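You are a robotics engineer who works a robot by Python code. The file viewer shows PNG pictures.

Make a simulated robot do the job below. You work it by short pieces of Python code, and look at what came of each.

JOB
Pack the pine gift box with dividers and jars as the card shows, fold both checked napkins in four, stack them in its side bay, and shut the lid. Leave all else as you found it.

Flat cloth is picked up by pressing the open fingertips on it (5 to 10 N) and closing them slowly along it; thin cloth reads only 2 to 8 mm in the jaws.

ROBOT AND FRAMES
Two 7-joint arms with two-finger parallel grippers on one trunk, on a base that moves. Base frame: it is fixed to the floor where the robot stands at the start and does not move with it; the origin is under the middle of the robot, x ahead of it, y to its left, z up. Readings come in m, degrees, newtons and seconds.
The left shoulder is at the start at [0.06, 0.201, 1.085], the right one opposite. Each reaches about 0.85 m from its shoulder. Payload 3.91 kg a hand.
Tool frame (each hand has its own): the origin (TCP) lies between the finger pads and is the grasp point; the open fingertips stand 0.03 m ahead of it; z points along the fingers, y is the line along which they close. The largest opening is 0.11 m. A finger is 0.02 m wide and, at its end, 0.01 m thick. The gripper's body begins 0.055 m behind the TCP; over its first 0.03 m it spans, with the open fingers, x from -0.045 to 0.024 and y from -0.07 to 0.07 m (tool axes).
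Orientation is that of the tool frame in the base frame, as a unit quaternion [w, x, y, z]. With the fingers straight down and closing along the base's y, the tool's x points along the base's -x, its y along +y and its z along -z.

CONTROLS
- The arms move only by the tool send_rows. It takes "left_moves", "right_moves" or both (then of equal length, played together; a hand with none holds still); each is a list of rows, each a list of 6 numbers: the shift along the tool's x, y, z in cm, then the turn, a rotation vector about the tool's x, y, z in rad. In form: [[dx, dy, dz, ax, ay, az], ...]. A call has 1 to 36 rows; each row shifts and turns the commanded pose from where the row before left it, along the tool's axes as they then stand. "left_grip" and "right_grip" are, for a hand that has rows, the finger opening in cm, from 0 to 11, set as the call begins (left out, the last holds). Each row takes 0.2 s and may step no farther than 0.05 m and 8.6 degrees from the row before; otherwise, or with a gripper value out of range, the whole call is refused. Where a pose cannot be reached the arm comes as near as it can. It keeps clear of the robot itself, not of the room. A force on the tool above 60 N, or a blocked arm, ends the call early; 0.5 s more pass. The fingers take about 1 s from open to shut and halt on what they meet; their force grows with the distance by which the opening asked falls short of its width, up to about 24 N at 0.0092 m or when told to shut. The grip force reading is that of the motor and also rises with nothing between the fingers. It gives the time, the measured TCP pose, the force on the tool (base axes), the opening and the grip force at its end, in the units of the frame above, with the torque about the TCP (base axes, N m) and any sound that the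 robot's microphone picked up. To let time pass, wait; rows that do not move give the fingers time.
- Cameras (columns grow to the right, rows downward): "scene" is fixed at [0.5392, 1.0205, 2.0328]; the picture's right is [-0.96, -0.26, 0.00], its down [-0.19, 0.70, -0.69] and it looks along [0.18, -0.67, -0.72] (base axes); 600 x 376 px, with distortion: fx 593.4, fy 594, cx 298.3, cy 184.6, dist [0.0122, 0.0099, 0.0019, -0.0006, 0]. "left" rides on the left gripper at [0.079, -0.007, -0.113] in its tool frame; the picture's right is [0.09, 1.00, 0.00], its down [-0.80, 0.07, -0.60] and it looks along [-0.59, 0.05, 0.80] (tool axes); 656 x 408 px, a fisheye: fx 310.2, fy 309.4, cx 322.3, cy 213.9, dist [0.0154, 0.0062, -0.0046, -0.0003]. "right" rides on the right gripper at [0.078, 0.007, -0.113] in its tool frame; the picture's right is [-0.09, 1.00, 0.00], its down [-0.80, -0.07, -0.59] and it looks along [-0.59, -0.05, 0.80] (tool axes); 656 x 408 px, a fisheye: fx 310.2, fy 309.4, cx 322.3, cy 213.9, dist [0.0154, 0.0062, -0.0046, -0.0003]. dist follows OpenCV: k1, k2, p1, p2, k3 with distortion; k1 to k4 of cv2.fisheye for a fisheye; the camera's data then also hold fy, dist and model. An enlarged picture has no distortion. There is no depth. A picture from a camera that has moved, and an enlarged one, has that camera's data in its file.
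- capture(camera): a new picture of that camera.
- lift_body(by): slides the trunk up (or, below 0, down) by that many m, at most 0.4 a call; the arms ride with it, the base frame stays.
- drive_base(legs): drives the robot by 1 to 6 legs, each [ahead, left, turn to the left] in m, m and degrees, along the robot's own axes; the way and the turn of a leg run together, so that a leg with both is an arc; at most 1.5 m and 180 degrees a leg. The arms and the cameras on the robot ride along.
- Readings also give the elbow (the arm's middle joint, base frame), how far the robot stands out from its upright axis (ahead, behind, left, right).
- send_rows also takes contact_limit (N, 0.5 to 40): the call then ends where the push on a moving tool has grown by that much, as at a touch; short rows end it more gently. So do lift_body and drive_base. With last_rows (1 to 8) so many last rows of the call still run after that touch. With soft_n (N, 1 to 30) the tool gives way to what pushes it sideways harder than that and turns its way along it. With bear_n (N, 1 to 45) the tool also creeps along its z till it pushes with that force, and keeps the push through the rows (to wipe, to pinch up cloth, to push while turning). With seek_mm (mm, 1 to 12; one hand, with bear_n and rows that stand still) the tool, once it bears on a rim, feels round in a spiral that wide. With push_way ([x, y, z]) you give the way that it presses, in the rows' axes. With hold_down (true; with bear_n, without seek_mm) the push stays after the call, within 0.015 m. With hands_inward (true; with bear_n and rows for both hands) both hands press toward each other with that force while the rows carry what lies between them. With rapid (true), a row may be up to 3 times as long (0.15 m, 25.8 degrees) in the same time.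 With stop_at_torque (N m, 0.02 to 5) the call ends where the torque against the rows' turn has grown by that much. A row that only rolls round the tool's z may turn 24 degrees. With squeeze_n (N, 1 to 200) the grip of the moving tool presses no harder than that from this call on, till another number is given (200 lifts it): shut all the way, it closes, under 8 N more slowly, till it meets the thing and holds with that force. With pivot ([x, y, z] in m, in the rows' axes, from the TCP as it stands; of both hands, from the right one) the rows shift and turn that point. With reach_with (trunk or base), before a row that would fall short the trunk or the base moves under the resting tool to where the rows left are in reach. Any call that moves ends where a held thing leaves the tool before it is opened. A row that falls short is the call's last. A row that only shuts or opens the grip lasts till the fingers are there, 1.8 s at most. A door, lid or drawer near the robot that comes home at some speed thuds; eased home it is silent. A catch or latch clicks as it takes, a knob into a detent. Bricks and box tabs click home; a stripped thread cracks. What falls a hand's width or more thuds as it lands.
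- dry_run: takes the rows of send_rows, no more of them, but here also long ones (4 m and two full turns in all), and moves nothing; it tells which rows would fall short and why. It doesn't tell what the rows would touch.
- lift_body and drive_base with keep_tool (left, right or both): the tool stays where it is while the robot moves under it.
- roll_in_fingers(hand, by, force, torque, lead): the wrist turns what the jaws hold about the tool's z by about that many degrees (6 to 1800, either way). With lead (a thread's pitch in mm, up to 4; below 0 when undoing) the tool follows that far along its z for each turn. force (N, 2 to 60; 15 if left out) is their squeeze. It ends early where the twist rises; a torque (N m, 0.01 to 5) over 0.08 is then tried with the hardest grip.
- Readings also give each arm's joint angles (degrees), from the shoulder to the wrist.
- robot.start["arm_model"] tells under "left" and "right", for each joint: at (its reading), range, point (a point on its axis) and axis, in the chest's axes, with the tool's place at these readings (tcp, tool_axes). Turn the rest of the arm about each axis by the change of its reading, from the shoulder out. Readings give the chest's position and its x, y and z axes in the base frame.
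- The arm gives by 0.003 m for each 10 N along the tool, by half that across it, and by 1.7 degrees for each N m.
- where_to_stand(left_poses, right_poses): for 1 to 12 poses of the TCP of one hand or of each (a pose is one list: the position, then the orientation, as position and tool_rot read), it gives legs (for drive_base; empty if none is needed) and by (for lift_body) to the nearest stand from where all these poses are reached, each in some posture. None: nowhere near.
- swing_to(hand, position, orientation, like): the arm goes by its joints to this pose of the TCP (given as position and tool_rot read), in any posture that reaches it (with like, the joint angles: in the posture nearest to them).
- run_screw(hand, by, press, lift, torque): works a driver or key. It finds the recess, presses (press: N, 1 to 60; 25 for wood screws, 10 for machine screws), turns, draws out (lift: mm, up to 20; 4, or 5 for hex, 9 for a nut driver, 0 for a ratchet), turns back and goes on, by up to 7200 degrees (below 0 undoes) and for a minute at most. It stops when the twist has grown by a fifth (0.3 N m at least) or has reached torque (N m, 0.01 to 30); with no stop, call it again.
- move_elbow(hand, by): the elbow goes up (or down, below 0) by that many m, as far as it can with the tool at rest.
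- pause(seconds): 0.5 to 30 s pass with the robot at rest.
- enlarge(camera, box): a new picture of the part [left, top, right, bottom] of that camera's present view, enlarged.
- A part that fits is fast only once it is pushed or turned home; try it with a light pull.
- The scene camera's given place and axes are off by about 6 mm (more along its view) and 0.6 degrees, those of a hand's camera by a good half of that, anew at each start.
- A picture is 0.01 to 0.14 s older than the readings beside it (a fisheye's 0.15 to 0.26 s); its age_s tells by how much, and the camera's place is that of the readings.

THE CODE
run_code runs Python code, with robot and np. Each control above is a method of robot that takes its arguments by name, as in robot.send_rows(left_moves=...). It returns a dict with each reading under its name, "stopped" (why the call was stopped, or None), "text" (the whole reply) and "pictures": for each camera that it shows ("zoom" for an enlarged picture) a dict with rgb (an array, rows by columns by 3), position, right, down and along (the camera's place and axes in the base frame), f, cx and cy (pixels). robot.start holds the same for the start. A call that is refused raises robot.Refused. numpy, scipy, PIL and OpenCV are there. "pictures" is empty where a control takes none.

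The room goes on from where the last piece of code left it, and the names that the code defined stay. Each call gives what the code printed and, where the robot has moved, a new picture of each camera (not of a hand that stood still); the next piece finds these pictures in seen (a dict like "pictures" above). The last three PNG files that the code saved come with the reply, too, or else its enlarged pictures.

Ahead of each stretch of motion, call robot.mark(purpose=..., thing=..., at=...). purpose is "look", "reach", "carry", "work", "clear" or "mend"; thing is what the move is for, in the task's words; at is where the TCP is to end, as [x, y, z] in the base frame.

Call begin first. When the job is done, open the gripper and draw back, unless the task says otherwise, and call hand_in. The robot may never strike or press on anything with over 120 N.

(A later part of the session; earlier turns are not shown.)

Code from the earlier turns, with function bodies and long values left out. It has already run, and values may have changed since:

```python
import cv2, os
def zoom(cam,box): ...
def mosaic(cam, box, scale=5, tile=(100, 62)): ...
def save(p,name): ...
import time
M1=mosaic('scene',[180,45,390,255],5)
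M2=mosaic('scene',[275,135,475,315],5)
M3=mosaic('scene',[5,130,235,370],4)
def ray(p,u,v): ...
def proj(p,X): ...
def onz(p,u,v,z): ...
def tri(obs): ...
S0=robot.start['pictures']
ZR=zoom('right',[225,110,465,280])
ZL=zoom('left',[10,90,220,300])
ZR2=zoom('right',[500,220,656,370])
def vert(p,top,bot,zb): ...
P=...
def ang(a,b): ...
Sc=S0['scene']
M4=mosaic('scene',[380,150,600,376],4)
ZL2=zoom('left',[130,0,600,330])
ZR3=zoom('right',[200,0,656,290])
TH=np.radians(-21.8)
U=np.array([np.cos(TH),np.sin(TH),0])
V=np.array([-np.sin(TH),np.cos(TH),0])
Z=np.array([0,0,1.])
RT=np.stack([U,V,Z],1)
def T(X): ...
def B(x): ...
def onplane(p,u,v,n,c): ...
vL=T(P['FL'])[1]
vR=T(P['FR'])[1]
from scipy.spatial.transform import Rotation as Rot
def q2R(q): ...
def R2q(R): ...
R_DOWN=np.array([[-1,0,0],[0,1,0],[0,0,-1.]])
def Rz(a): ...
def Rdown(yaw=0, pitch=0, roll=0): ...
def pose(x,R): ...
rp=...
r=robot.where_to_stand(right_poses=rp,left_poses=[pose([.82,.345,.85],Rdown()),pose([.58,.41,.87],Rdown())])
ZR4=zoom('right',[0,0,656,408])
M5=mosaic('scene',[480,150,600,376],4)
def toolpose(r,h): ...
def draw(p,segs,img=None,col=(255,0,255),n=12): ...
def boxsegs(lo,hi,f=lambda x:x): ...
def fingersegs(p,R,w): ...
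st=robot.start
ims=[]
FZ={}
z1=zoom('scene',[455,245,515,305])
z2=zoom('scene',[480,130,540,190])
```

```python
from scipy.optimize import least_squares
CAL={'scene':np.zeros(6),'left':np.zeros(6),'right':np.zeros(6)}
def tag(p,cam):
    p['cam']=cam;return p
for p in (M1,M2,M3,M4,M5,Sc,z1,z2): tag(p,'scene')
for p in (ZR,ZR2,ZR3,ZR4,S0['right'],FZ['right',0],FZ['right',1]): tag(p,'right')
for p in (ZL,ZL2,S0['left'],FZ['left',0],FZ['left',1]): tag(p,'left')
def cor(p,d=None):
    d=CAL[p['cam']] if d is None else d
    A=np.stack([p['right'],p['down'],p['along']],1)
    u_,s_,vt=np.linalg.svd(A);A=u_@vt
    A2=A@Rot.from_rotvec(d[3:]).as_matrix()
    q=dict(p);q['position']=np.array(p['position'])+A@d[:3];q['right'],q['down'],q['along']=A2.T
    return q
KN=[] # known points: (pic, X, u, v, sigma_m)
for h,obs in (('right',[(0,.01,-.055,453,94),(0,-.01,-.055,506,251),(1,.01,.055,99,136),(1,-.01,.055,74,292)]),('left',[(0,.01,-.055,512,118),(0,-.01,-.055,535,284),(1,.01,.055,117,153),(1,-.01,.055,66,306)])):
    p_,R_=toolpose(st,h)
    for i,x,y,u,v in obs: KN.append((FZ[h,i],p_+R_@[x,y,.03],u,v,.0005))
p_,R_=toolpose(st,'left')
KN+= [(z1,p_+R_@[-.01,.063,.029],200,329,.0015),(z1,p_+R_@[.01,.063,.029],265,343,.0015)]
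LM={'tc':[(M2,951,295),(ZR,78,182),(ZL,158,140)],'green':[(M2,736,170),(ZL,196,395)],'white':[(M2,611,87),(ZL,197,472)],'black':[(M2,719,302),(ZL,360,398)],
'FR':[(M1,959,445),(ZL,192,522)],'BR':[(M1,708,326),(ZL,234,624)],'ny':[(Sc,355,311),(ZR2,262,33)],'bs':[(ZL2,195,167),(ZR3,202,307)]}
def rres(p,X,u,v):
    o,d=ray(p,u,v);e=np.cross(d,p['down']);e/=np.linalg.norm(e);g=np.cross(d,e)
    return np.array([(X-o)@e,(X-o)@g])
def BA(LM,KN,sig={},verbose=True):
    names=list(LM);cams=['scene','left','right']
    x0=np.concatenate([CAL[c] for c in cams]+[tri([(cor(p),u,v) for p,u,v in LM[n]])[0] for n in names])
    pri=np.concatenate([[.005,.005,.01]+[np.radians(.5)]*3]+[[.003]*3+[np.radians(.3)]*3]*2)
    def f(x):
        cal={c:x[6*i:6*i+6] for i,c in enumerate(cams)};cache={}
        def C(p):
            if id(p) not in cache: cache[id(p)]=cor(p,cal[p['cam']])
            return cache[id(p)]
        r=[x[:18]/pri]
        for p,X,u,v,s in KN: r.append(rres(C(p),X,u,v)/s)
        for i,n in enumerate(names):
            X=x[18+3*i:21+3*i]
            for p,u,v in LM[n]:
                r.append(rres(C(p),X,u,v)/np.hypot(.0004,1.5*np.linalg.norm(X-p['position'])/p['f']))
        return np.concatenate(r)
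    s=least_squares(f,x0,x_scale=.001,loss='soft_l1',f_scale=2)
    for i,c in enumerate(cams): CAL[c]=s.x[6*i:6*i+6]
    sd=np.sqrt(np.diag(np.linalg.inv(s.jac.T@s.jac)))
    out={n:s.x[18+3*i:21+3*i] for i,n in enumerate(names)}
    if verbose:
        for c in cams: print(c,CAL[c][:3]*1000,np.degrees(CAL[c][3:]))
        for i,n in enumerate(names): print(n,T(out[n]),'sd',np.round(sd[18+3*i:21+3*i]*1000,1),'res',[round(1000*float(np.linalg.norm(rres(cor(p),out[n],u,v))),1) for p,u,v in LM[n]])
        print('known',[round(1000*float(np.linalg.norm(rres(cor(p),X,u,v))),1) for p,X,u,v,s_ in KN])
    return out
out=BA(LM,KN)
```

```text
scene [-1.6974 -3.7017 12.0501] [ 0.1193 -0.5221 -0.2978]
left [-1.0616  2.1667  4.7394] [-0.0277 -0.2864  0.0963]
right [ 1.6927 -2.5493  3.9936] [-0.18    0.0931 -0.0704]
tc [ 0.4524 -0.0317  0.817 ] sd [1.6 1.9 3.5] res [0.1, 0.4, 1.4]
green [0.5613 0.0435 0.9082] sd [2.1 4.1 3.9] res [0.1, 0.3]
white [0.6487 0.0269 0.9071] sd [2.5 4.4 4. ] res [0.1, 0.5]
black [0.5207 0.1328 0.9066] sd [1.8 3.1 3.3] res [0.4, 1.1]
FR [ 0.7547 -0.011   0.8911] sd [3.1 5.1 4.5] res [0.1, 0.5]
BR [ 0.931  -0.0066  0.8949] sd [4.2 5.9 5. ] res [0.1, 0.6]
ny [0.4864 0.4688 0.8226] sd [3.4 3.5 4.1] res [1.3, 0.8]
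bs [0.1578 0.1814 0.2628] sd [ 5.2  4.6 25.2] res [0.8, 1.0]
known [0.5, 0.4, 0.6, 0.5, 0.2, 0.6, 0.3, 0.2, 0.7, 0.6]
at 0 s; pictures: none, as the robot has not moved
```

```python
zt=0.816
c1,c2,c3,cS=cor(M1),cor(M2),cor(M3),cor(Sc)
print('chest light',tri([(cor(M4),725,495),(cor(ZR3),388,105)]))
for z in (0.8,0.85,0.9): print('chest outline',z,onz(cor(ZR3),190,163,z),onz(cor(M4),704,420,z))
for n,a,b in [('FL',(481,914),(482,1001)),('FR',(959,445),(951,533)),('BL',(209,755),(220,840))]: print(n,[T(x) for x in vert(c1,a,b,zt)])
for n,uv in dict(white=(611,87),green=(736,170),red=(484,195),black=(719,302),yellow=(423,346),blue=(614,447)).items():
    print(n,T(onz(c2,*uv,0.907)))
zd=.868
for n,a,b in [('long',(73,492),(498,741)),('s1',(194,476),(472,633)),('s2',(247,421),(521,575))]:
    A=T(onz(c2,*a,zd));B_=T(onz(c2,*b,zd));print(n,A,B_,(A+B_)/2,ang(B_,A))
for uv in [(269,255),(355,311),(196,329),(186,341)]: print(T(onz(cS,*uv,zt)))
print('table edge',T(onz(c2,951,295,zt)),T(onz(c2,480,897,zt)),T(onz(c2,480,65,zt)))
print('red',[T(onz(cor(ZR2),*uv,zt)) for uv in [(422,70),(520,101),(368,166),(291,145),(397,67),(552,89)]])
```

```text
chest light (array([0.1785, 0.0615, 0.8774]), [0.0017, 0.0017])
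chest outline 0.8 [ 0.1645 -0.0397  0.8   ] [ 0.1638 -0.0603  0.8   ]
chest outline 0.85 [ 0.1815 -0.0491  0.85  ] [ 0.1793 -0.0167  0.85  ]
chest outline 0.9 [ 0.1984 -0.0586  0.9   ] [0.1948 0.027  0.9   ]
FL [array([0.7559, 0.4274, 0.816 ]), array([0.7547, 0.4264, 0.8859])]
FR [array([ 0.7567, -0.0174,  0.816 ]), array([ 0.7578, -0.0168,  0.8855])]
BL [array([0.9379, 0.4284, 0.816 ]), array([0.9375, 0.428 , 0.8836])]
white [0.6487 0.027  0.907 ]
green [0.5617 0.0424 0.907 ]
red [0.6586 0.1406 0.907 ]
black [0.5207 0.1326 0.907 ]
yellow [0.6245 0.2506 0.907 ]
blue [0.5131 0.2491 0.907 ]
long [0.7264 0.4088 0.868 ] [0.4765 0.4052 0.868 ] [0.6014 0.407  0.868 ] (np.float64(0.8227300878565696), np.float64(0.2498483719604591))
s1 [0.6844 0.3635 0.868 ] [0.5201 0.3603 0.868 ] [0.6022 0.3619 0.868 ] (np.float64(1.1190089141662067), np.float64(0.16436795914568675))
s2 [0.6846 0.3177 0.868 ] [0.5201 0.3162 0.868 ] [0.6024 0.3169 0.868 ] (np.float64(0.5274857092598507), np.float64(0.1644475590446654))
[0.7512 0.4629 0.816 ]
[0.487  0.4656 0.816 ]
[0.7494 0.7268 0.816 ]
[0.7459 0.7622 0.816 ]
table edge [ 0.4528 -0.0326  0.816 ] [0.4516 0.4511 0.816 ] [ 0.7634 -0.0322  0.816 ]
red [array([0.4825, 0.7939, 0.816 ]), array([0.4925, 1.0544, 0.816 ]), array([0.7576, 1.037 , 0.816 ]), array([0.7343, 0.7907, 0.816 ]), array([0.4889, 0.7472, 0.816 ]), array([0.4533, 1.0633, 0.816 ])]
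at 0 s; pictures: none, as the robot has not moved
```

```python
def leg_to(cur,xy,hd):
    x,y,h=cur;d=Rz(-h)[:2,:2]@(np.array(xy[:2])-[x,y]);th=hd-h
    k=1 if abs(th)<1e-3 else np.sin(np.radians(th)/2)/(np.radians(th)/2)
    w=Rz(-th/2)[:2,:2]@d/k
    return [float(w[0]),float(w[1]),float(th)]
leg=leg_to(st['robot x, y, heading'],B([.235,.27,0]),-21.8);print(leg)
robot.mark(purpose='reach',thing='long divider',at=[float(a) for a in B([.595,.157,1.04])])
r=robot.drive_base(legs=[leg]);print(r['text'])
print(T(list(r['robot x, y, heading'][:2])+[0]),T(r['left_position']),T(r['right_position']))
```

```text
[0.2823129865634695, 0.22438939448182005, -21.900000000000002]
t: 2.7
left_position: [0.7652, 0.2223, 1.0414]
left_tool_rot: [-0.002, 0.191, 0.982, 0.0]
left_ft_force: [0.0, 0.2, -0.2]
left_ft_torque: [-0.04, 0.0, 0.01]
left_gripper_width: 0.11
left_gripper_force: 0.0
left_joint angles: [-8.3, 12.1, -1.4, 111.5, -22.6, 60.9, 18.8]
left_elbow: [0.557, 0.401, 1.399]
right_position: [0.6137, -0.0728, 1.0395]
right_tool_rot: [-0.002, 0.191, 0.982, 0.0]
right_ft_force: [-0.1, 0.1, 0.1]
right_ft_torque: [-0.03, -0.01, 0.0]
right_gripper_width: 0.11
right_gripper_force: 0.1
right_joint angles: [-22.4, 16.1, 2.8, 115.0, -21.9, 59.8, 38.1]
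right_elbow: [0.354, -0.147, 1.403]
trunk travel left (down, up): [-0.529, 0.061]
robot x, y, heading: [0.3214, 0.1682, -21.9]
stands out: [0.44, 0.29, 0.37, 0.35]
chest position: [0.3242, 0.1663, 1.0852]
chest axes: [[0.9271, -0.3749, -0.0016], [0.3749, 0.9271, -0.0003], [0.0016, -0.0003, 1.0]]
[0.236  0.2755 0.    ] [0.6279 0.4906 1.0414] [0.5968 0.1603 1.0395]
at 3 s; pictures: scene, right, left
```

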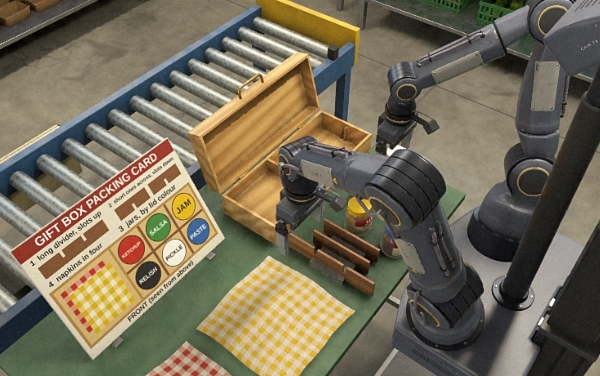

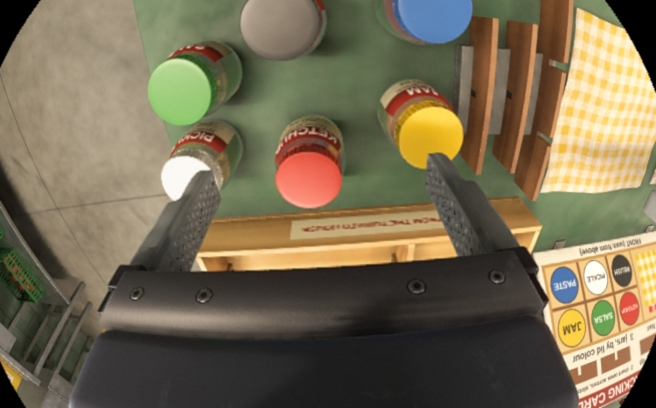

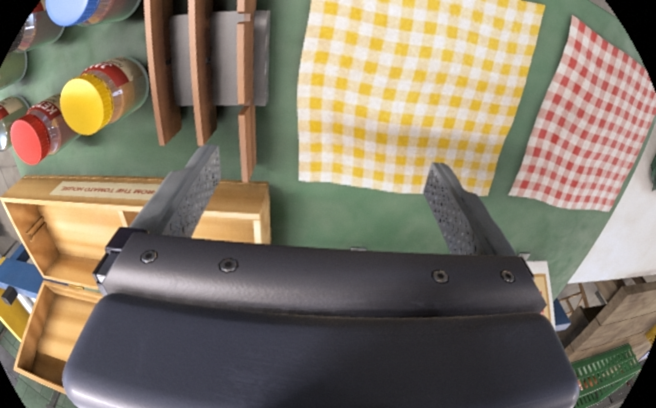

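```python
def cor(p,d=None):
    d=CAL[p['cam']] if d is None else d
    A=np.stack([p['right'],p['down'],p['along']],1)
    u_,s_,vt=np.linalg.svd(A);A=u_@vt
    A0=p.get('A0',A)
    dR=A0@Rot.from_rotvec(d[3:]).as_matrix()@A0.T
    q=dict(p);q['position']=np.array(p['position'])+A0@d[:3];q['right'],q['down'],q['along']=(dR@A).T
    return q
def orth(p):
    A=np.stack([p['right'],p['down'],p['along']],1);u_,s_,vt=np.linalg.svd(A);return u_@vt
def Kof(z): return np.array([[z['f'],0,z['cx']],[0,z['f'],z['cy']],[0,0,1]])
def render(cam,vp,W,H,ts=None):
    # fill virtual pinhole vp (same centre as cam) from enlargements
    base=robot.capture(camera=cam)['pictures'][cam]
    h0,w0=base['rgb'].shape[:2]
    vp=dict(vp);vp['position']=base['position'];vp['cam']=cam;vp['A0']=orth(base)
    Av=orth(vp);Kv=Kof(vp)
    gu,gv=np.meshgrid(np.arange(W),np.arange(H))
    D=np.stack([gu,gv,np.ones_like(gu)],-1).reshape(-1,3)@np.linalg.inv(Kv).T@Av.T
    uv=proj(base,base['position']+D).reshape(H,W,2).astype(np.float32)
    out=cv2.remap(base['rgb'],uv[...,0],uv[...,1],cv2.INTER_CUBIC)
    ins=(uv[...,0]>=0)&(uv[...,0]<w0)&(uv[...,1]>=0)&(uv[...,1]<h0)&((D@base['along']).reshape(H,W)>0.25*np.linalg.norm(D,axis=1).reshape(H,W))
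    done=~ins
    if ts is None:
        g=np.hypot(*np.moveaxis(np.diff(uv[H//2,W//2:W//2+2],axis=0)[0][None],-1,0))[0]
        ts=float(np.clip(500*g,100,220))
    tw,th=(ts,ts) if cam!='scene' else (ts,ts*.62)
    for y in np.arange(0,h0,th*.85):
        for x in np.arange(0,w0,tw*.85):
            x0=int(min(x,w0-tw));y0=int(min(y,h0-th));x1=int(x0+tw);y1=int(y0+th)
            need=(~done)&(uv[...,0]>=x0)&(uv[...,0]<=x1)&(uv[...,1]>=y0)&(uv[...,1]<=y1)
            if need.sum()<30: continue
            try: z=zoom(cam,[x0,y0,x1,y1])
            except robot.Refused as e: continue
            c=D@orth(z);ok=c[:,2]>1e-3;cz=np.where(ok,c[:,2],1)
            mx=np.where(ok,z['cx']+z['f']*c[:,0]/cz,-9).reshape(H,W).astype(np.float32);my=np.where(ok,z['cy']+z['f']*c[:,1]/cz,-9).reshape(H,W).astype(np.float32)
            hz,wz=z['rgb'].shape[:2]
            m=need&(mx>=1)&(mx<wz-2)&(my>=1)&(my<hz-2)
            w=cv2.remap(z['rgb'],mx,my,cv2.INTER_LINEAR)
            out[m]=w[m];done|=m
    vp['rgb']=out
    return vp
def top(cam,ur,vr,z0,ppm=2.0,ts=None):
    # straight-down virtual view, up = away from the robot, ppm pixels per mm at height z0
    base=robot.capture(camera=cam)['pictures'][cam];c=T(base['position'])
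    s=ppm*1000;f=s*(c[2]-z0)
    W=int((vr[1]-vr[0])*s);H=int((ur[1]-ur[0])*s)
    return render(cam,dict(right=-V,down=-U,along=-Z,f=f,cx=(vr[1]-c[1])*s,cy=(ur[1]-c[0])*s),W,H,ts)
def look(cam,x,w,h,ppm=2.0,ts=None):
    # virtual view aimed at table point x; w,h in m at that distance
    base=robot.capture(camera=cam)['pictures'][cam];d=B(x)-base['position'];L=np.linalg.norm(d);d/=L
    rt=np.cross(d,Z) if (cam=='scene') else -V-d*(-V@d)
    rt/=np.linalg.norm(rt);dn=np.cross(d,rt);s=ppm*1000
    W=int(w*s);H=int(h*s)
    return render(cam,dict(right=rt,down=dn,along=d,f=s*L,cx=W/2,cy=H/2),W,H,ts)
def clean():
    import glob
    for f_ in glob.glob('*_zoom.png'): os.remove(f_)
R1=r
t0=time.time()
A1=top('right',[.46,.80],[-.03,.45],.88,2.4);save(A1,'a1.png')
A2=top('left',[.46,.92],[-.03,.50],.87,2.2);save(A2,'a2.png')
A3=top('left',[.45,.80],[.43,1.10],.816,1.5);save(A3,'a3.png')
print(time.time()-t0)
```

```text
18.31775999069214
at 3 s; pictures: a1.png, a2.png, a3.png
```

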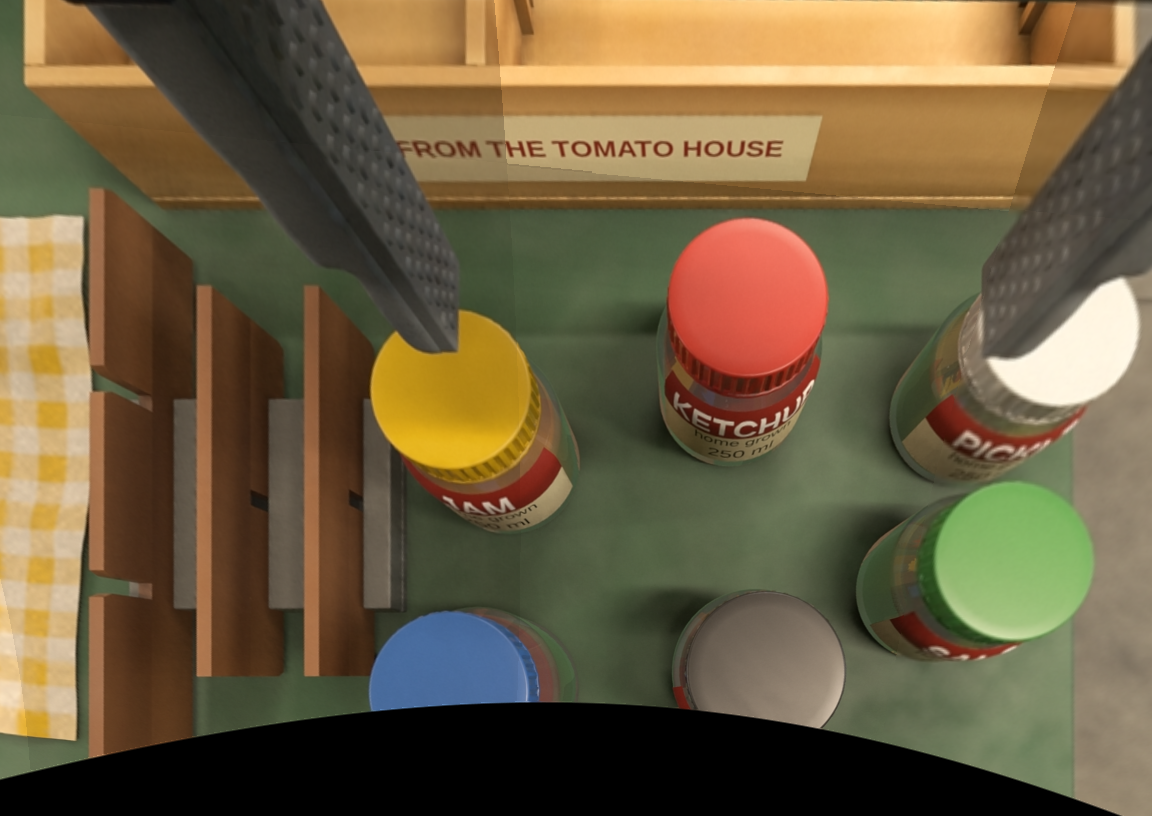

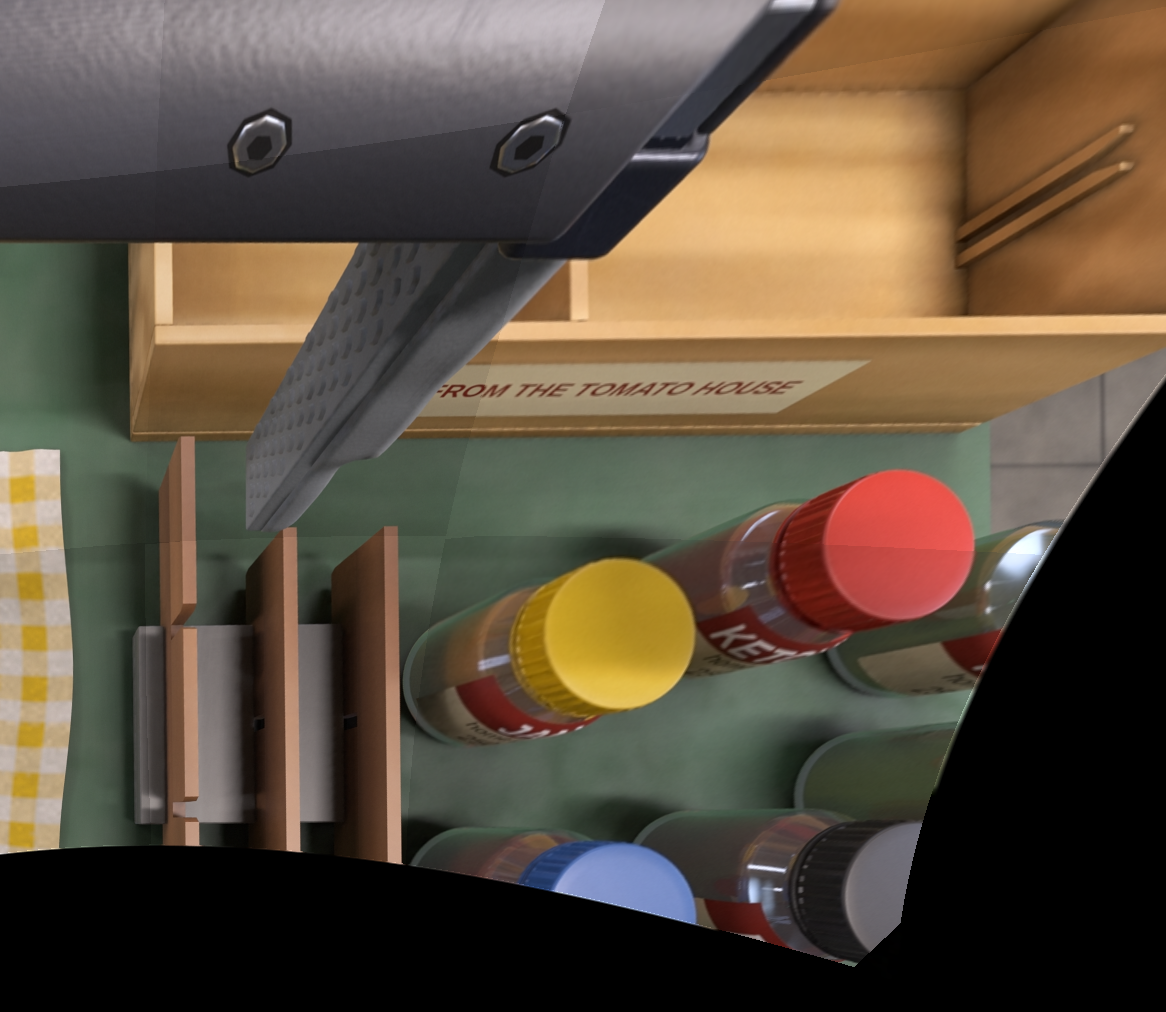

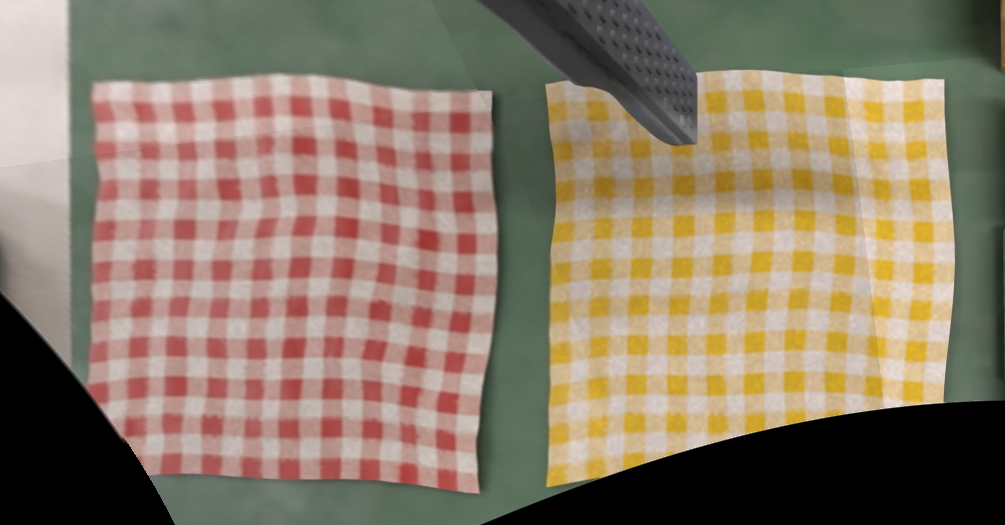

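```python
LM2={'Lfar':[(A1,90,188),(A2,181,436),(M2,69,496)],'s1far':[(A1,197,286),(A2,283,528),(M2,190,479)],'s2far':[(A1,304,286),(A2,384,527),(M2,243,424)],
's1near':[(A1,197,676),(M2,469,637)],'s2near':[(A1,305,676),(M2,518,579)],
'FL':[(A1,24,87),(A2,155,344),(M1,481,914)],'pFr':[(A1,485,65),(A2,588,320),(M1,683,699)],'pFl':[(A1,466,65),(A2,571,320),(M1,675,706)],
'red':[(A1,748,297),(A2,898,546),(M2,484,195)],'yellow':[(A1,450,389),(A2,620,635),(M2,423,346)],
'lab1':[(A1,822,115),(A2,870,361),(M1,841,578)],'lab2':[(A1,807,181),(A2,776,412),(M1,838,622)],
'nyFR':[(A1,83,215),(A2,60,449),(A3,944,79),(Sc,269,255)],'FLb':[(A2,131,441),(M1,482,1001)],'g1':[(A2,1129,128),(M1,808,402)],'g2':[(A2,1127,165),(M1,831,412)]}
LM['green'].append((A1,1013,561));LM['ny'].append((A1,77,741))
LM.update(LM2)
out=BA(LM,KN)
z3=look('scene',T(R1['left_position'])+[0,.04,0],.16,.16,3);z4=look('scene',T(R1['right_position'])+[0,.03,0],.16,.16,3)
save(np.hstack([draw(cor(z3),fingersegs(*toolpose(R1,'left'),.11)),draw(cor(z4),fingersegs(*toolpose(R1,'right'),.11))]),'fs.png')
```

```text
scene [-0.6793 -5.4542 10.2788] [-0.0182 -0.6384 -0.4766]
left [-1.6891  2.2488  5.0052] [ 0.0003 -0.0761  0.0831]
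right [ 1.7539 -2.43    3.7627] [-0.1258  0.0843 -0.295 ]
tc [ 0.4542 -0.0325  0.8138] sd [1.1 1.4 2.4] res [0.3, 0.6, 1.6]
green [0.5625 0.045  0.9069] sd [0.8 1.7 2.4] res [0.2, 1.0, 0.2]
white [0.6509 0.0274 0.9045] sd [1.3 3.1 3. ] res [0.2, 0.8]
black [0.5222 0.1332 0.9046] sd [1.1 2.4 2.5] res [0.4, 1.0]
FR [ 0.7572 -0.0103  0.8881] sd [1.5 3.6 3.3] res [0.0, 0.1]
BR [ 0.9339 -0.0052  0.8916] sd [1.9 4.  3.7] res [0.0, 0.0]
ny [0.4852 0.4692 0.8205] sd [1.5 2.5 2.9] res [0.7, 1.1, 0.2]
bs [0.1558 0.1811 0.2512] sd [ 5.1  4.4 23.6] res [1.4, 1.6]
Lfar [0.7238 0.4175 0.8721] sd [1.1 1.  1.7] res [0.2, 0.3, 0.2]
s1far [0.6825 0.372  0.8725] sd [1.  1.  1.6] res [0.1, 0.2, 0.2]
s2far [0.6826 0.3269 0.8728] sd [0.9 1.  1.5] res [0.0, 0.1, 0.1]
s1near [0.518  0.3695 0.8743] sd [0.9 1.1 1.4] res [0.3, 0.3]
s2near [0.5184 0.3251 0.8733] sd [0.8 1.  1.4] res [0.1, 0.1]
FL [0.7533 0.431  0.8873] sd [1.2 1.  1.7] res [0.5, 0.6, 0.5]
pFr [0.7643 0.2476 0.8852] sd [1.2 1.2 1.6] res [0.3, 0.7, 0.8]
pFl [0.764  0.2551 0.8857] sd [1.1 1.2 1.6] res [0.1, 0.5, 0.5]
red [0.6595 0.1435 0.9065] sd [0.9 1.1 1.7] res [0.1, 0.5, 0.3]
yellow [0.6247 0.2533 0.9068] sd [0.8 0.8 1.3] res [0.1, 0.3, 0.2]
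lab1 [0.7568 0.1089 0.8722] sd [1.3 1.8 2.2] res [0.1, 0.2, 0.2]
lab2 [0.757  0.1078 0.8359] sd [1.3 2.  2.5] res [0.6, 0.4, 0.5]
nyFR [0.7491 0.4691 0.8191] sd [1.8 1.  2.6] res [0.4, 0.1, 0.3, 1.1]
FLb [0.7552 0.4309 0.8162] sd [1.8 2.1 3.7] res [0.1, 0.1]
g1 [0.8558 0.0003 0.8763] sd [1.8 6.4 5. ] res [0.3, 0.1]
g2 [ 0.8413 -0.0027  0.8741] sd [1.7 6.4 5.1] res [0.7, 0.3]
known [0.7, 0.4, 0.3, 0.8, 0.2, 0.5, 0.3, 0.2, 1.1, 0.9]
at 3 s; pictures: fs.png
```

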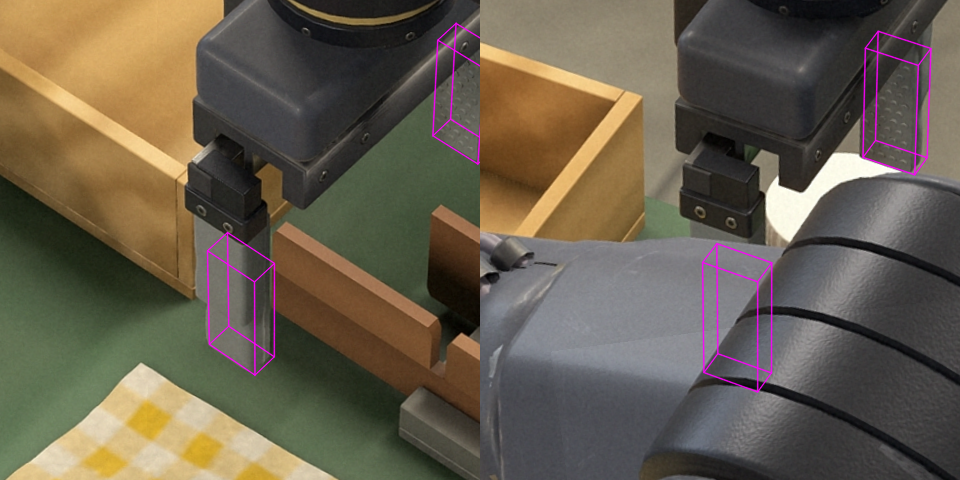

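```python
from scipy.spatial.transform import Slerp
LAST=R1
def cur(h):
    return T(LAST[h+'_position']),q2R(LAST[h+'_tool_rot'])
def dense(p0,R0,wps,rad=.04):
    # wps: list of (table pos, R or None); corners are rounded; returns fine samples
    ps=[np.array(p0,float)];Rs=[R0]
    for w in wps:
        ps.append(np.array(w[0],float));Rs.append(w[1] if len(w)>1 and w[1] is not None else Rs[-1])
    n=len(ps);sl=Slerp(np.arange(n),Rot.from_matrix(np.array(Rs)))
    L=[max(np.linalg.norm(ps[i+1]-ps[i]),1e-6) for i in range(n-1)]
    lin=lambda s:(ps[min(int(s),n-2)]+(ps[min(int(s),n-2)+1]-ps[min(int(s),n-2)])*(s-min(int(s),n-2)))
    S=np.linspace(0,n-1,200*(n-1)+1);Pp=np.array([lin(s) for s in S])
    for i in range(1,n-1):
        r_=wps[i-1][2] if len(wps[i-1])>2 else rad
        a=min(r_/L[i-1],.5);b=min(r_/L[i],.5)
        m=(S>i-a)&(S<i+b)
        if m.sum()<2: continue
        t=np.where(S[m]<i,.5*(S[m]-(i-a))/a,.5+.5*(S[m]-i)/b)[:,None]
        Pp[m]=(1-t)**2*lin(i-a)+2*t*(1-t)*ps[i]+t**2*lin(i+b)
    return Pp,sl(S)
def timing(Pp,Rr,step,astep,n=None,ease=(1,1)):
    c=np.maximum(np.linalg.norm(np.diff(Pp,axis=0),axis=1)/step,(Rr[:-1].inv()*Rr[1:]).magnitude()/np.radians(astep))
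    c=np.concatenate([[0],np.cumsum(c+1e-9)])
    def wts(n):
        w=np.ones(n)
        if n>=3:
            if ease[0]: w[0]=.45
            if ease[1]: w[-1]=.35
        if n>=6:
            if ease[0]: w[1]=.85
            if ease[1]: w[-2]=.7
        return w
    if n is None:
        n=1
        while wts(n).sum()<c[-1]: n+=1
    w=wts(n);tt=np.cumsum(w)/w.sum()*c[-1]
    idx=np.interp(tt,c,np.arange(len(c)))
    P_=np.stack([np.interp(idx,np.arange(len(c)),Pp[:,k]) for k in range(3)],1)
    return P_,Slerp(np.arange(len(c)),Rr)(np.clip(idx,0,len(c)-1)).as_matrix()
def torows(p0,R0,P_,R_):
    rows=[]
    for p,R in zip(P_,R_):
        rows.append([float(a) for a in list(R0.T@B(p-p0)*100)+list(Rot.from_matrix(R0.T@R).as_rotvec())]);p0,R0=p,R
    return rows
def yawof(R):
    M=RT.T@R@R_DOWN.T
    return np.round(Rot.from_matrix(M).as_euler('ZYX',degrees=True)*[1,-1,1],2)
def report(r,hs=('left','right')):
    print('t',r['t'],'stopped:',r['stopped'])
    for h in hs:
        print(' ',h,T(r[h+'_position']),'ypr',yawof(q2R(r[h+'_tool_rot'])),'F',np.round(T(r[h+'_ft_force']),1),'M',np.round(T(r[h+'_ft_torque']),2),'w',r[h+'_gripper_width'],'gf',r[h+'_gripper_force'],'j',r[h+'_joint angles'])
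    known=('t:','left_','right_','trunk','robot x','stands','chest','at ')
    for l in r['text'].split('\n'):
        if l.strip() and not l.startswith(known): print('  >',l)
def plan(left=None,right=None,step=.04,astep=7.5,rad=.04,ease=(1,1),hold=0):
    D={};n=0
    for h,w in (('left',left),('right',right)):
        if w is None: continue
        p0,R0=cur(h);D[h]=(p0,R0)+dense(p0,R0,w,rad)
        n=max(n,len(timing(*D[h][2:],step,astep,ease=ease)[0]))
    return {h+'_moves':torows(d[0],d[1],*timing(d[2],d[3],step,astep,n,ease))+[[0]*6]*hold for h,d in D.items()}
def send(quiet=False,**kw):
    global LAST
    r=robot.send_rows(**kw);LAST=r
    if not quiet or r['stopped']: report(r,[h for h in ('left','right') if h+'_moves' in kw])
    return r
def go(left=None,right=None,step=.04,astep=7.5,rad=.04,ease=(1,1),hold=0,dry=False,**kw):
    mv=plan(left,right,step,astep,rad,ease,hold)
    if dry:
        r=robot.dry_run(**mv);print({k:len(v) for k,v in mv.items()},r['text']);return r
    return send(**mv,**kw)
def mark(purpose,thing,x): robot.mark(purpose=purpose,thing=thing,at=[round(float(a),4) for a in B(x)])
print('rack',T(tri([(cor(A1),269,399),(cor(A2),299,624)])[0]),T(tri([(cor(A2),134,823),(cor(M2),336,738)])[0]))
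wl=[([.60,.69,1.02],Rdown(0))]
wr=[([.598,.37,1.02],Rdown(.6)),([.599,.4127,.94],Rdown(.7))]
go(left=wl,right=wr,dry=True)
```

```text
rack [0.6454 0.3556 0.8502] [0.5498 0.4319 0.8331]
{'left_moves': 10, 'right_moves': 10} every row is in reach
at 3 s; pictures: scene
```

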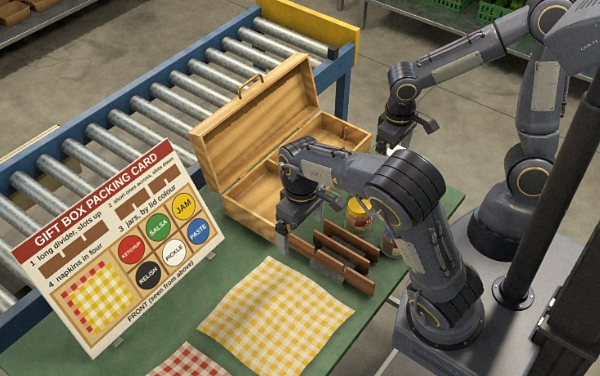

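```python
mark('reach','long divider',[.599,.4127,.882])
r=go(left=wl,right=wr,right_grip=3.0)
R2=r
B1=top('right',[.47,.74],[.29,.50],.8725,3.5);save(B1,'b1.png')
B2=top('left',[.44,.80],[.40,1.08],.816,1.5);save(B2,'b2.png')
```

```text
t 5.7 stopped: None
  left [0.5984 0.6894 1.0206] ypr [-0.21 -0.11 -0.02] F [ 0.4  0.1 -0.1] M [-0.02  0.05  0.01] w 0.11 gf 0.0 j [14.1, 8.8, -14.4, 105.7, -18.4, 57.4, -19.3]
  right [0.5974 0.4124 0.9402] ypr [0.48 0.34 0.06] F [0.  0.2 0.1] M [-0.04  0.01  0.  ] w 0.03 gf 0.1 j [-44.9, 54.3, 5.7, 91.3, -22.9, 52.0, 65.0]
  > left joints allow a turn about the tool's z of: [150.0, -250.0]
  > right joints allow a turn about the tool's z of: [160.0, -260.0]
at 6 s; pictures: scene, right, left, b1.png, b2.png
```

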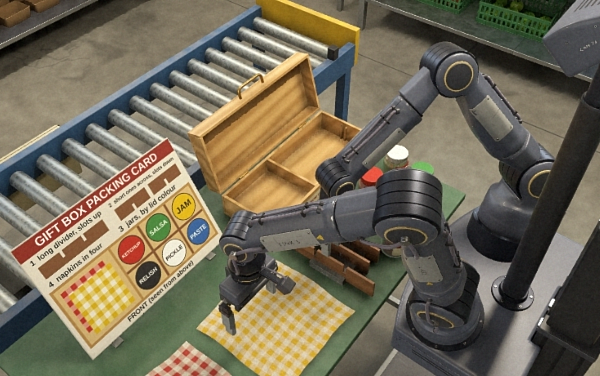

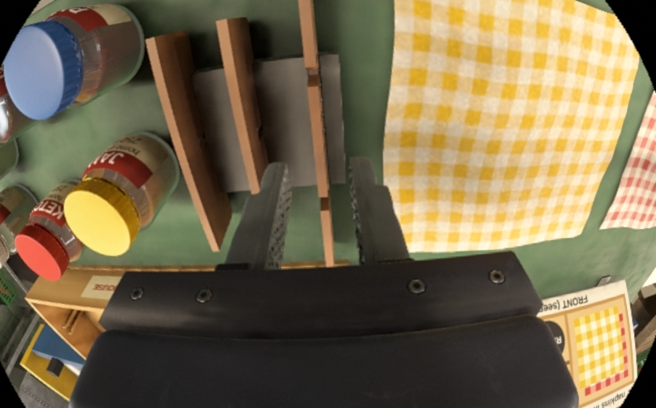

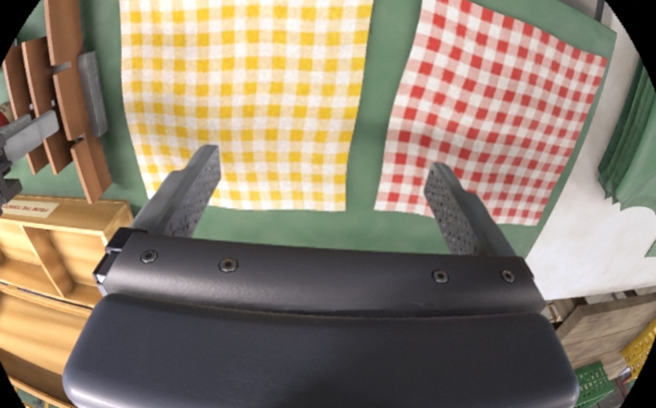

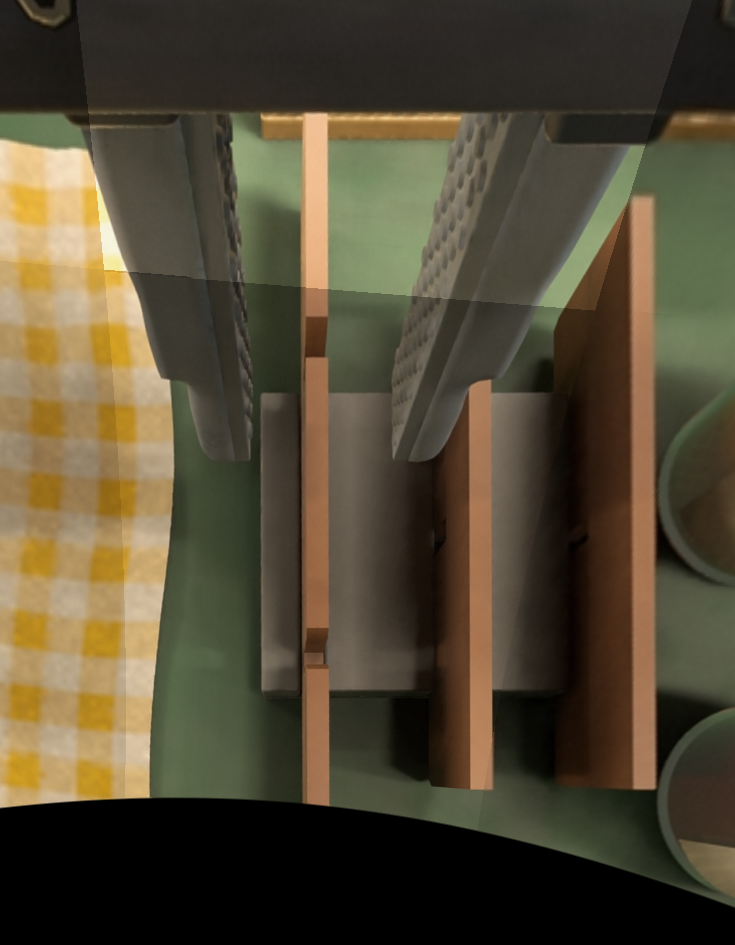

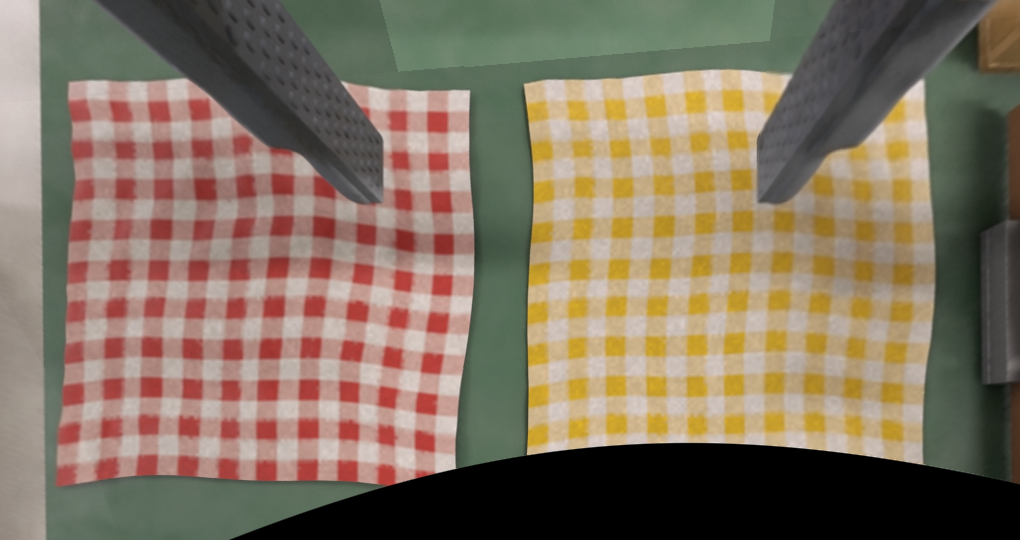

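```python
LM['s2far'].append((B1,631,196));LM['s2near'].append((B1,632,789));LM['s1near'].append((B1,470,789))
LM['La']=[(B1,304,317),(A1,91,365),(A2,183,603),(M2,195,568)]
LM['Lb']=[(B1,305,357),(A1,91,393),(A2,183,629),(M2,209,577)]
LM['Lc']=[(B1,305,628),(A1,91,570),(A2,185,797),(M2,339,654)]
LM['Ld']=[(B1,305,668),(A1,90,598),(A2,185,822),(M2,354,664)]
LM['nyFL']=[(A3,546,84),(B2,524,83),(Sc,196,329)]
LM['nrFR']=[(A3,491,91),(B2,470,90),(M3,726,842)]
LM['nrFL']=[(A3,92,81),(B2,68,81)]
LM['nyFL'].append((M3,766,794));LM['nyFL'].pop(2)
p_,R_=toolpose(R1,'right');KN+=[(z4,p_+R_@[-.01,-.055,.03],382,155,.001),(z4,p_+R_@[.01,-.055,.03],434,172,.001)]
p_,R_=toolpose(R2,'right');KN+=[(B1,p_+R_@[.01,.015,.03],250,461,.0005),(B1,p_+R_@[.01,-.015,.03],393,461,.0005)]
out=BA(LM,KN,verbose=False)
for c in CAL: print(c,CAL[c][:3]*1000,np.degrees(CAL[c][3:]))
for n in ['Lfar','La','Lb','Lc','Ld','s1far','s1near','s2far','s2near','FL','FR','pFr','nyFL','nyFR','nrFR','nrFL','tc']: print(n,T(out[n]),[round(1000*float(np.linalg.norm(rres(cor(p),out[n],u,v))),1) for p,u,v in LM[n]])
print([round(1000*float(np.linalg.norm(rres(cor(p),X,u,v))),1) for p,X,u,v,s_ in KN])
b=cor(B1)
for uv in [(315.5,150),(316.5,400),(318,780),(316,492.5),(305,400),(328,400)]: print(T(onz(b,*uv,.872)))
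```

```text
scene [-1.0189 -2.3742 15.4199] [ 0.0599 -0.5693 -0.6514]
left [-1.5116  3.5449  4.9388] [ 0.5197 -0.1556 -0.0227]
right [ 1.5027 -2.2435  4.5365] [ 0.0215  0.256  -0.5271]
Lfar [0.7217 0.4172 0.8724] [0.2, 0.3, 0.2]
La [0.6465 0.4156 0.8729] [0.0, 0.5, 1.0, 1.5]
Lb [0.6358 0.4156 0.8728] [0.4, 0.4, 0.5, 0.6]
Lc [0.5605 0.4146 0.873 ] [0.3, 0.6, 0.6, 0.5]
Ld [0.5497 0.4147 0.8735] [0.6, 0.3, 0.5, 1.4]
s1far [0.6807 0.3717 0.8728] [0.1, 0.2, 0.2]
s1near [0.5165 0.3688 0.8746] [0.7, 0.0, 0.3]
s2far [0.6808 0.3263 0.8733] [0.3, 0.4, 0.5, 0.7]
s2near [0.517  0.3242 0.874 ] [0.6, 0.4, 0.5]
FL [0.751  0.4308 0.8875] [0.6, 0.7, 0.5]
FR [ 0.7569 -0.0113  0.8869] [0.0, 0.2]
pFr [0.7622 0.2481 0.8858] [0.3, 0.7, 0.8]
nyFL [0.7436 0.7284 0.8178] [0.5, 0.9, 0.3]
nyFR [0.7463 0.4685 0.8197] [0.3, 0.0, 0.3, 1.0]
nrFR [0.7394 0.764  0.8178] [0.9, 1.2, 0.4]
nrFL [0.746  1.0267 0.8163] [0.3, 0.2]
tc [ 0.4532 -0.0318  0.8157] [0.8, 0.8, 1.5]
[0.8, 0.1, 0.1, 1.2, 0.4, 0.6, 0.1, 0.4, 0.6, 0.4, 0.3, 0.5, 0.7, 0.8]
[0.6936 0.4129 0.872 ]
[0.624  0.4119 0.872 ]
[0.5182 0.4104 0.872 ]
[0.5983 0.4118 0.872 ]
[0.624  0.4151 0.872 ]
[0.6241 0.4087 0.872 ]
at 6 s; pictures: none, as the robot has not moved
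```

```python
r=go(right=[([.598,.4118,.881],Rdown(.6))],step=.025)
r=send(right_moves=[[0]*6],right_grip=0)
R3=r
C1=top('right',[.49,.70],[.33,.48],.8725,4);save(C1,'c1.png')
SZ={}
for h in ('right','left'):
    SZ[h]=[zoom(h,[120,235,260,320]),zoom(h,[395,235,535,320])]
    for z in SZ[h]: tag(z,h);z['pose']=toolpose(LAST,h)
save(np.vstack([np.hstack([z['rgb'][164:492] for z in SZ[h]]) for h in SZ]),'screws.png')
```

```text
t 6.8 stopped: None
  right [0.5983 0.4122 0.8815] ypr [ 0.6  -0.3  -0.29] F [ 0.  -0.1  0.5] M [0.01 0.02 0.  ] w 0.03 gf 0.0 j [-44.3, 61.2, 3.7, 91.7, -24.3, 45.0, 65.7]
  > right joints allow a turn about the tool's z of: [160.0, -260.0]
t 7.8 stopped: None
  right [0.5986 0.4124 0.8821] ypr [ 0.59 -0.27 -0.4 ] F [ 0.  -0.3  0.4] M [ 0.03  0.01 -0.01] w 0.005 gf 24.2 j [-44.3, 61.2, 3.7, 91.6, -24.2, 45.2, 65.7]
  > right joints allow a turn about the tool's z of: [160.0, -260.0]
at 8 s; pictures: scene, right, c1.png, screws.png
```

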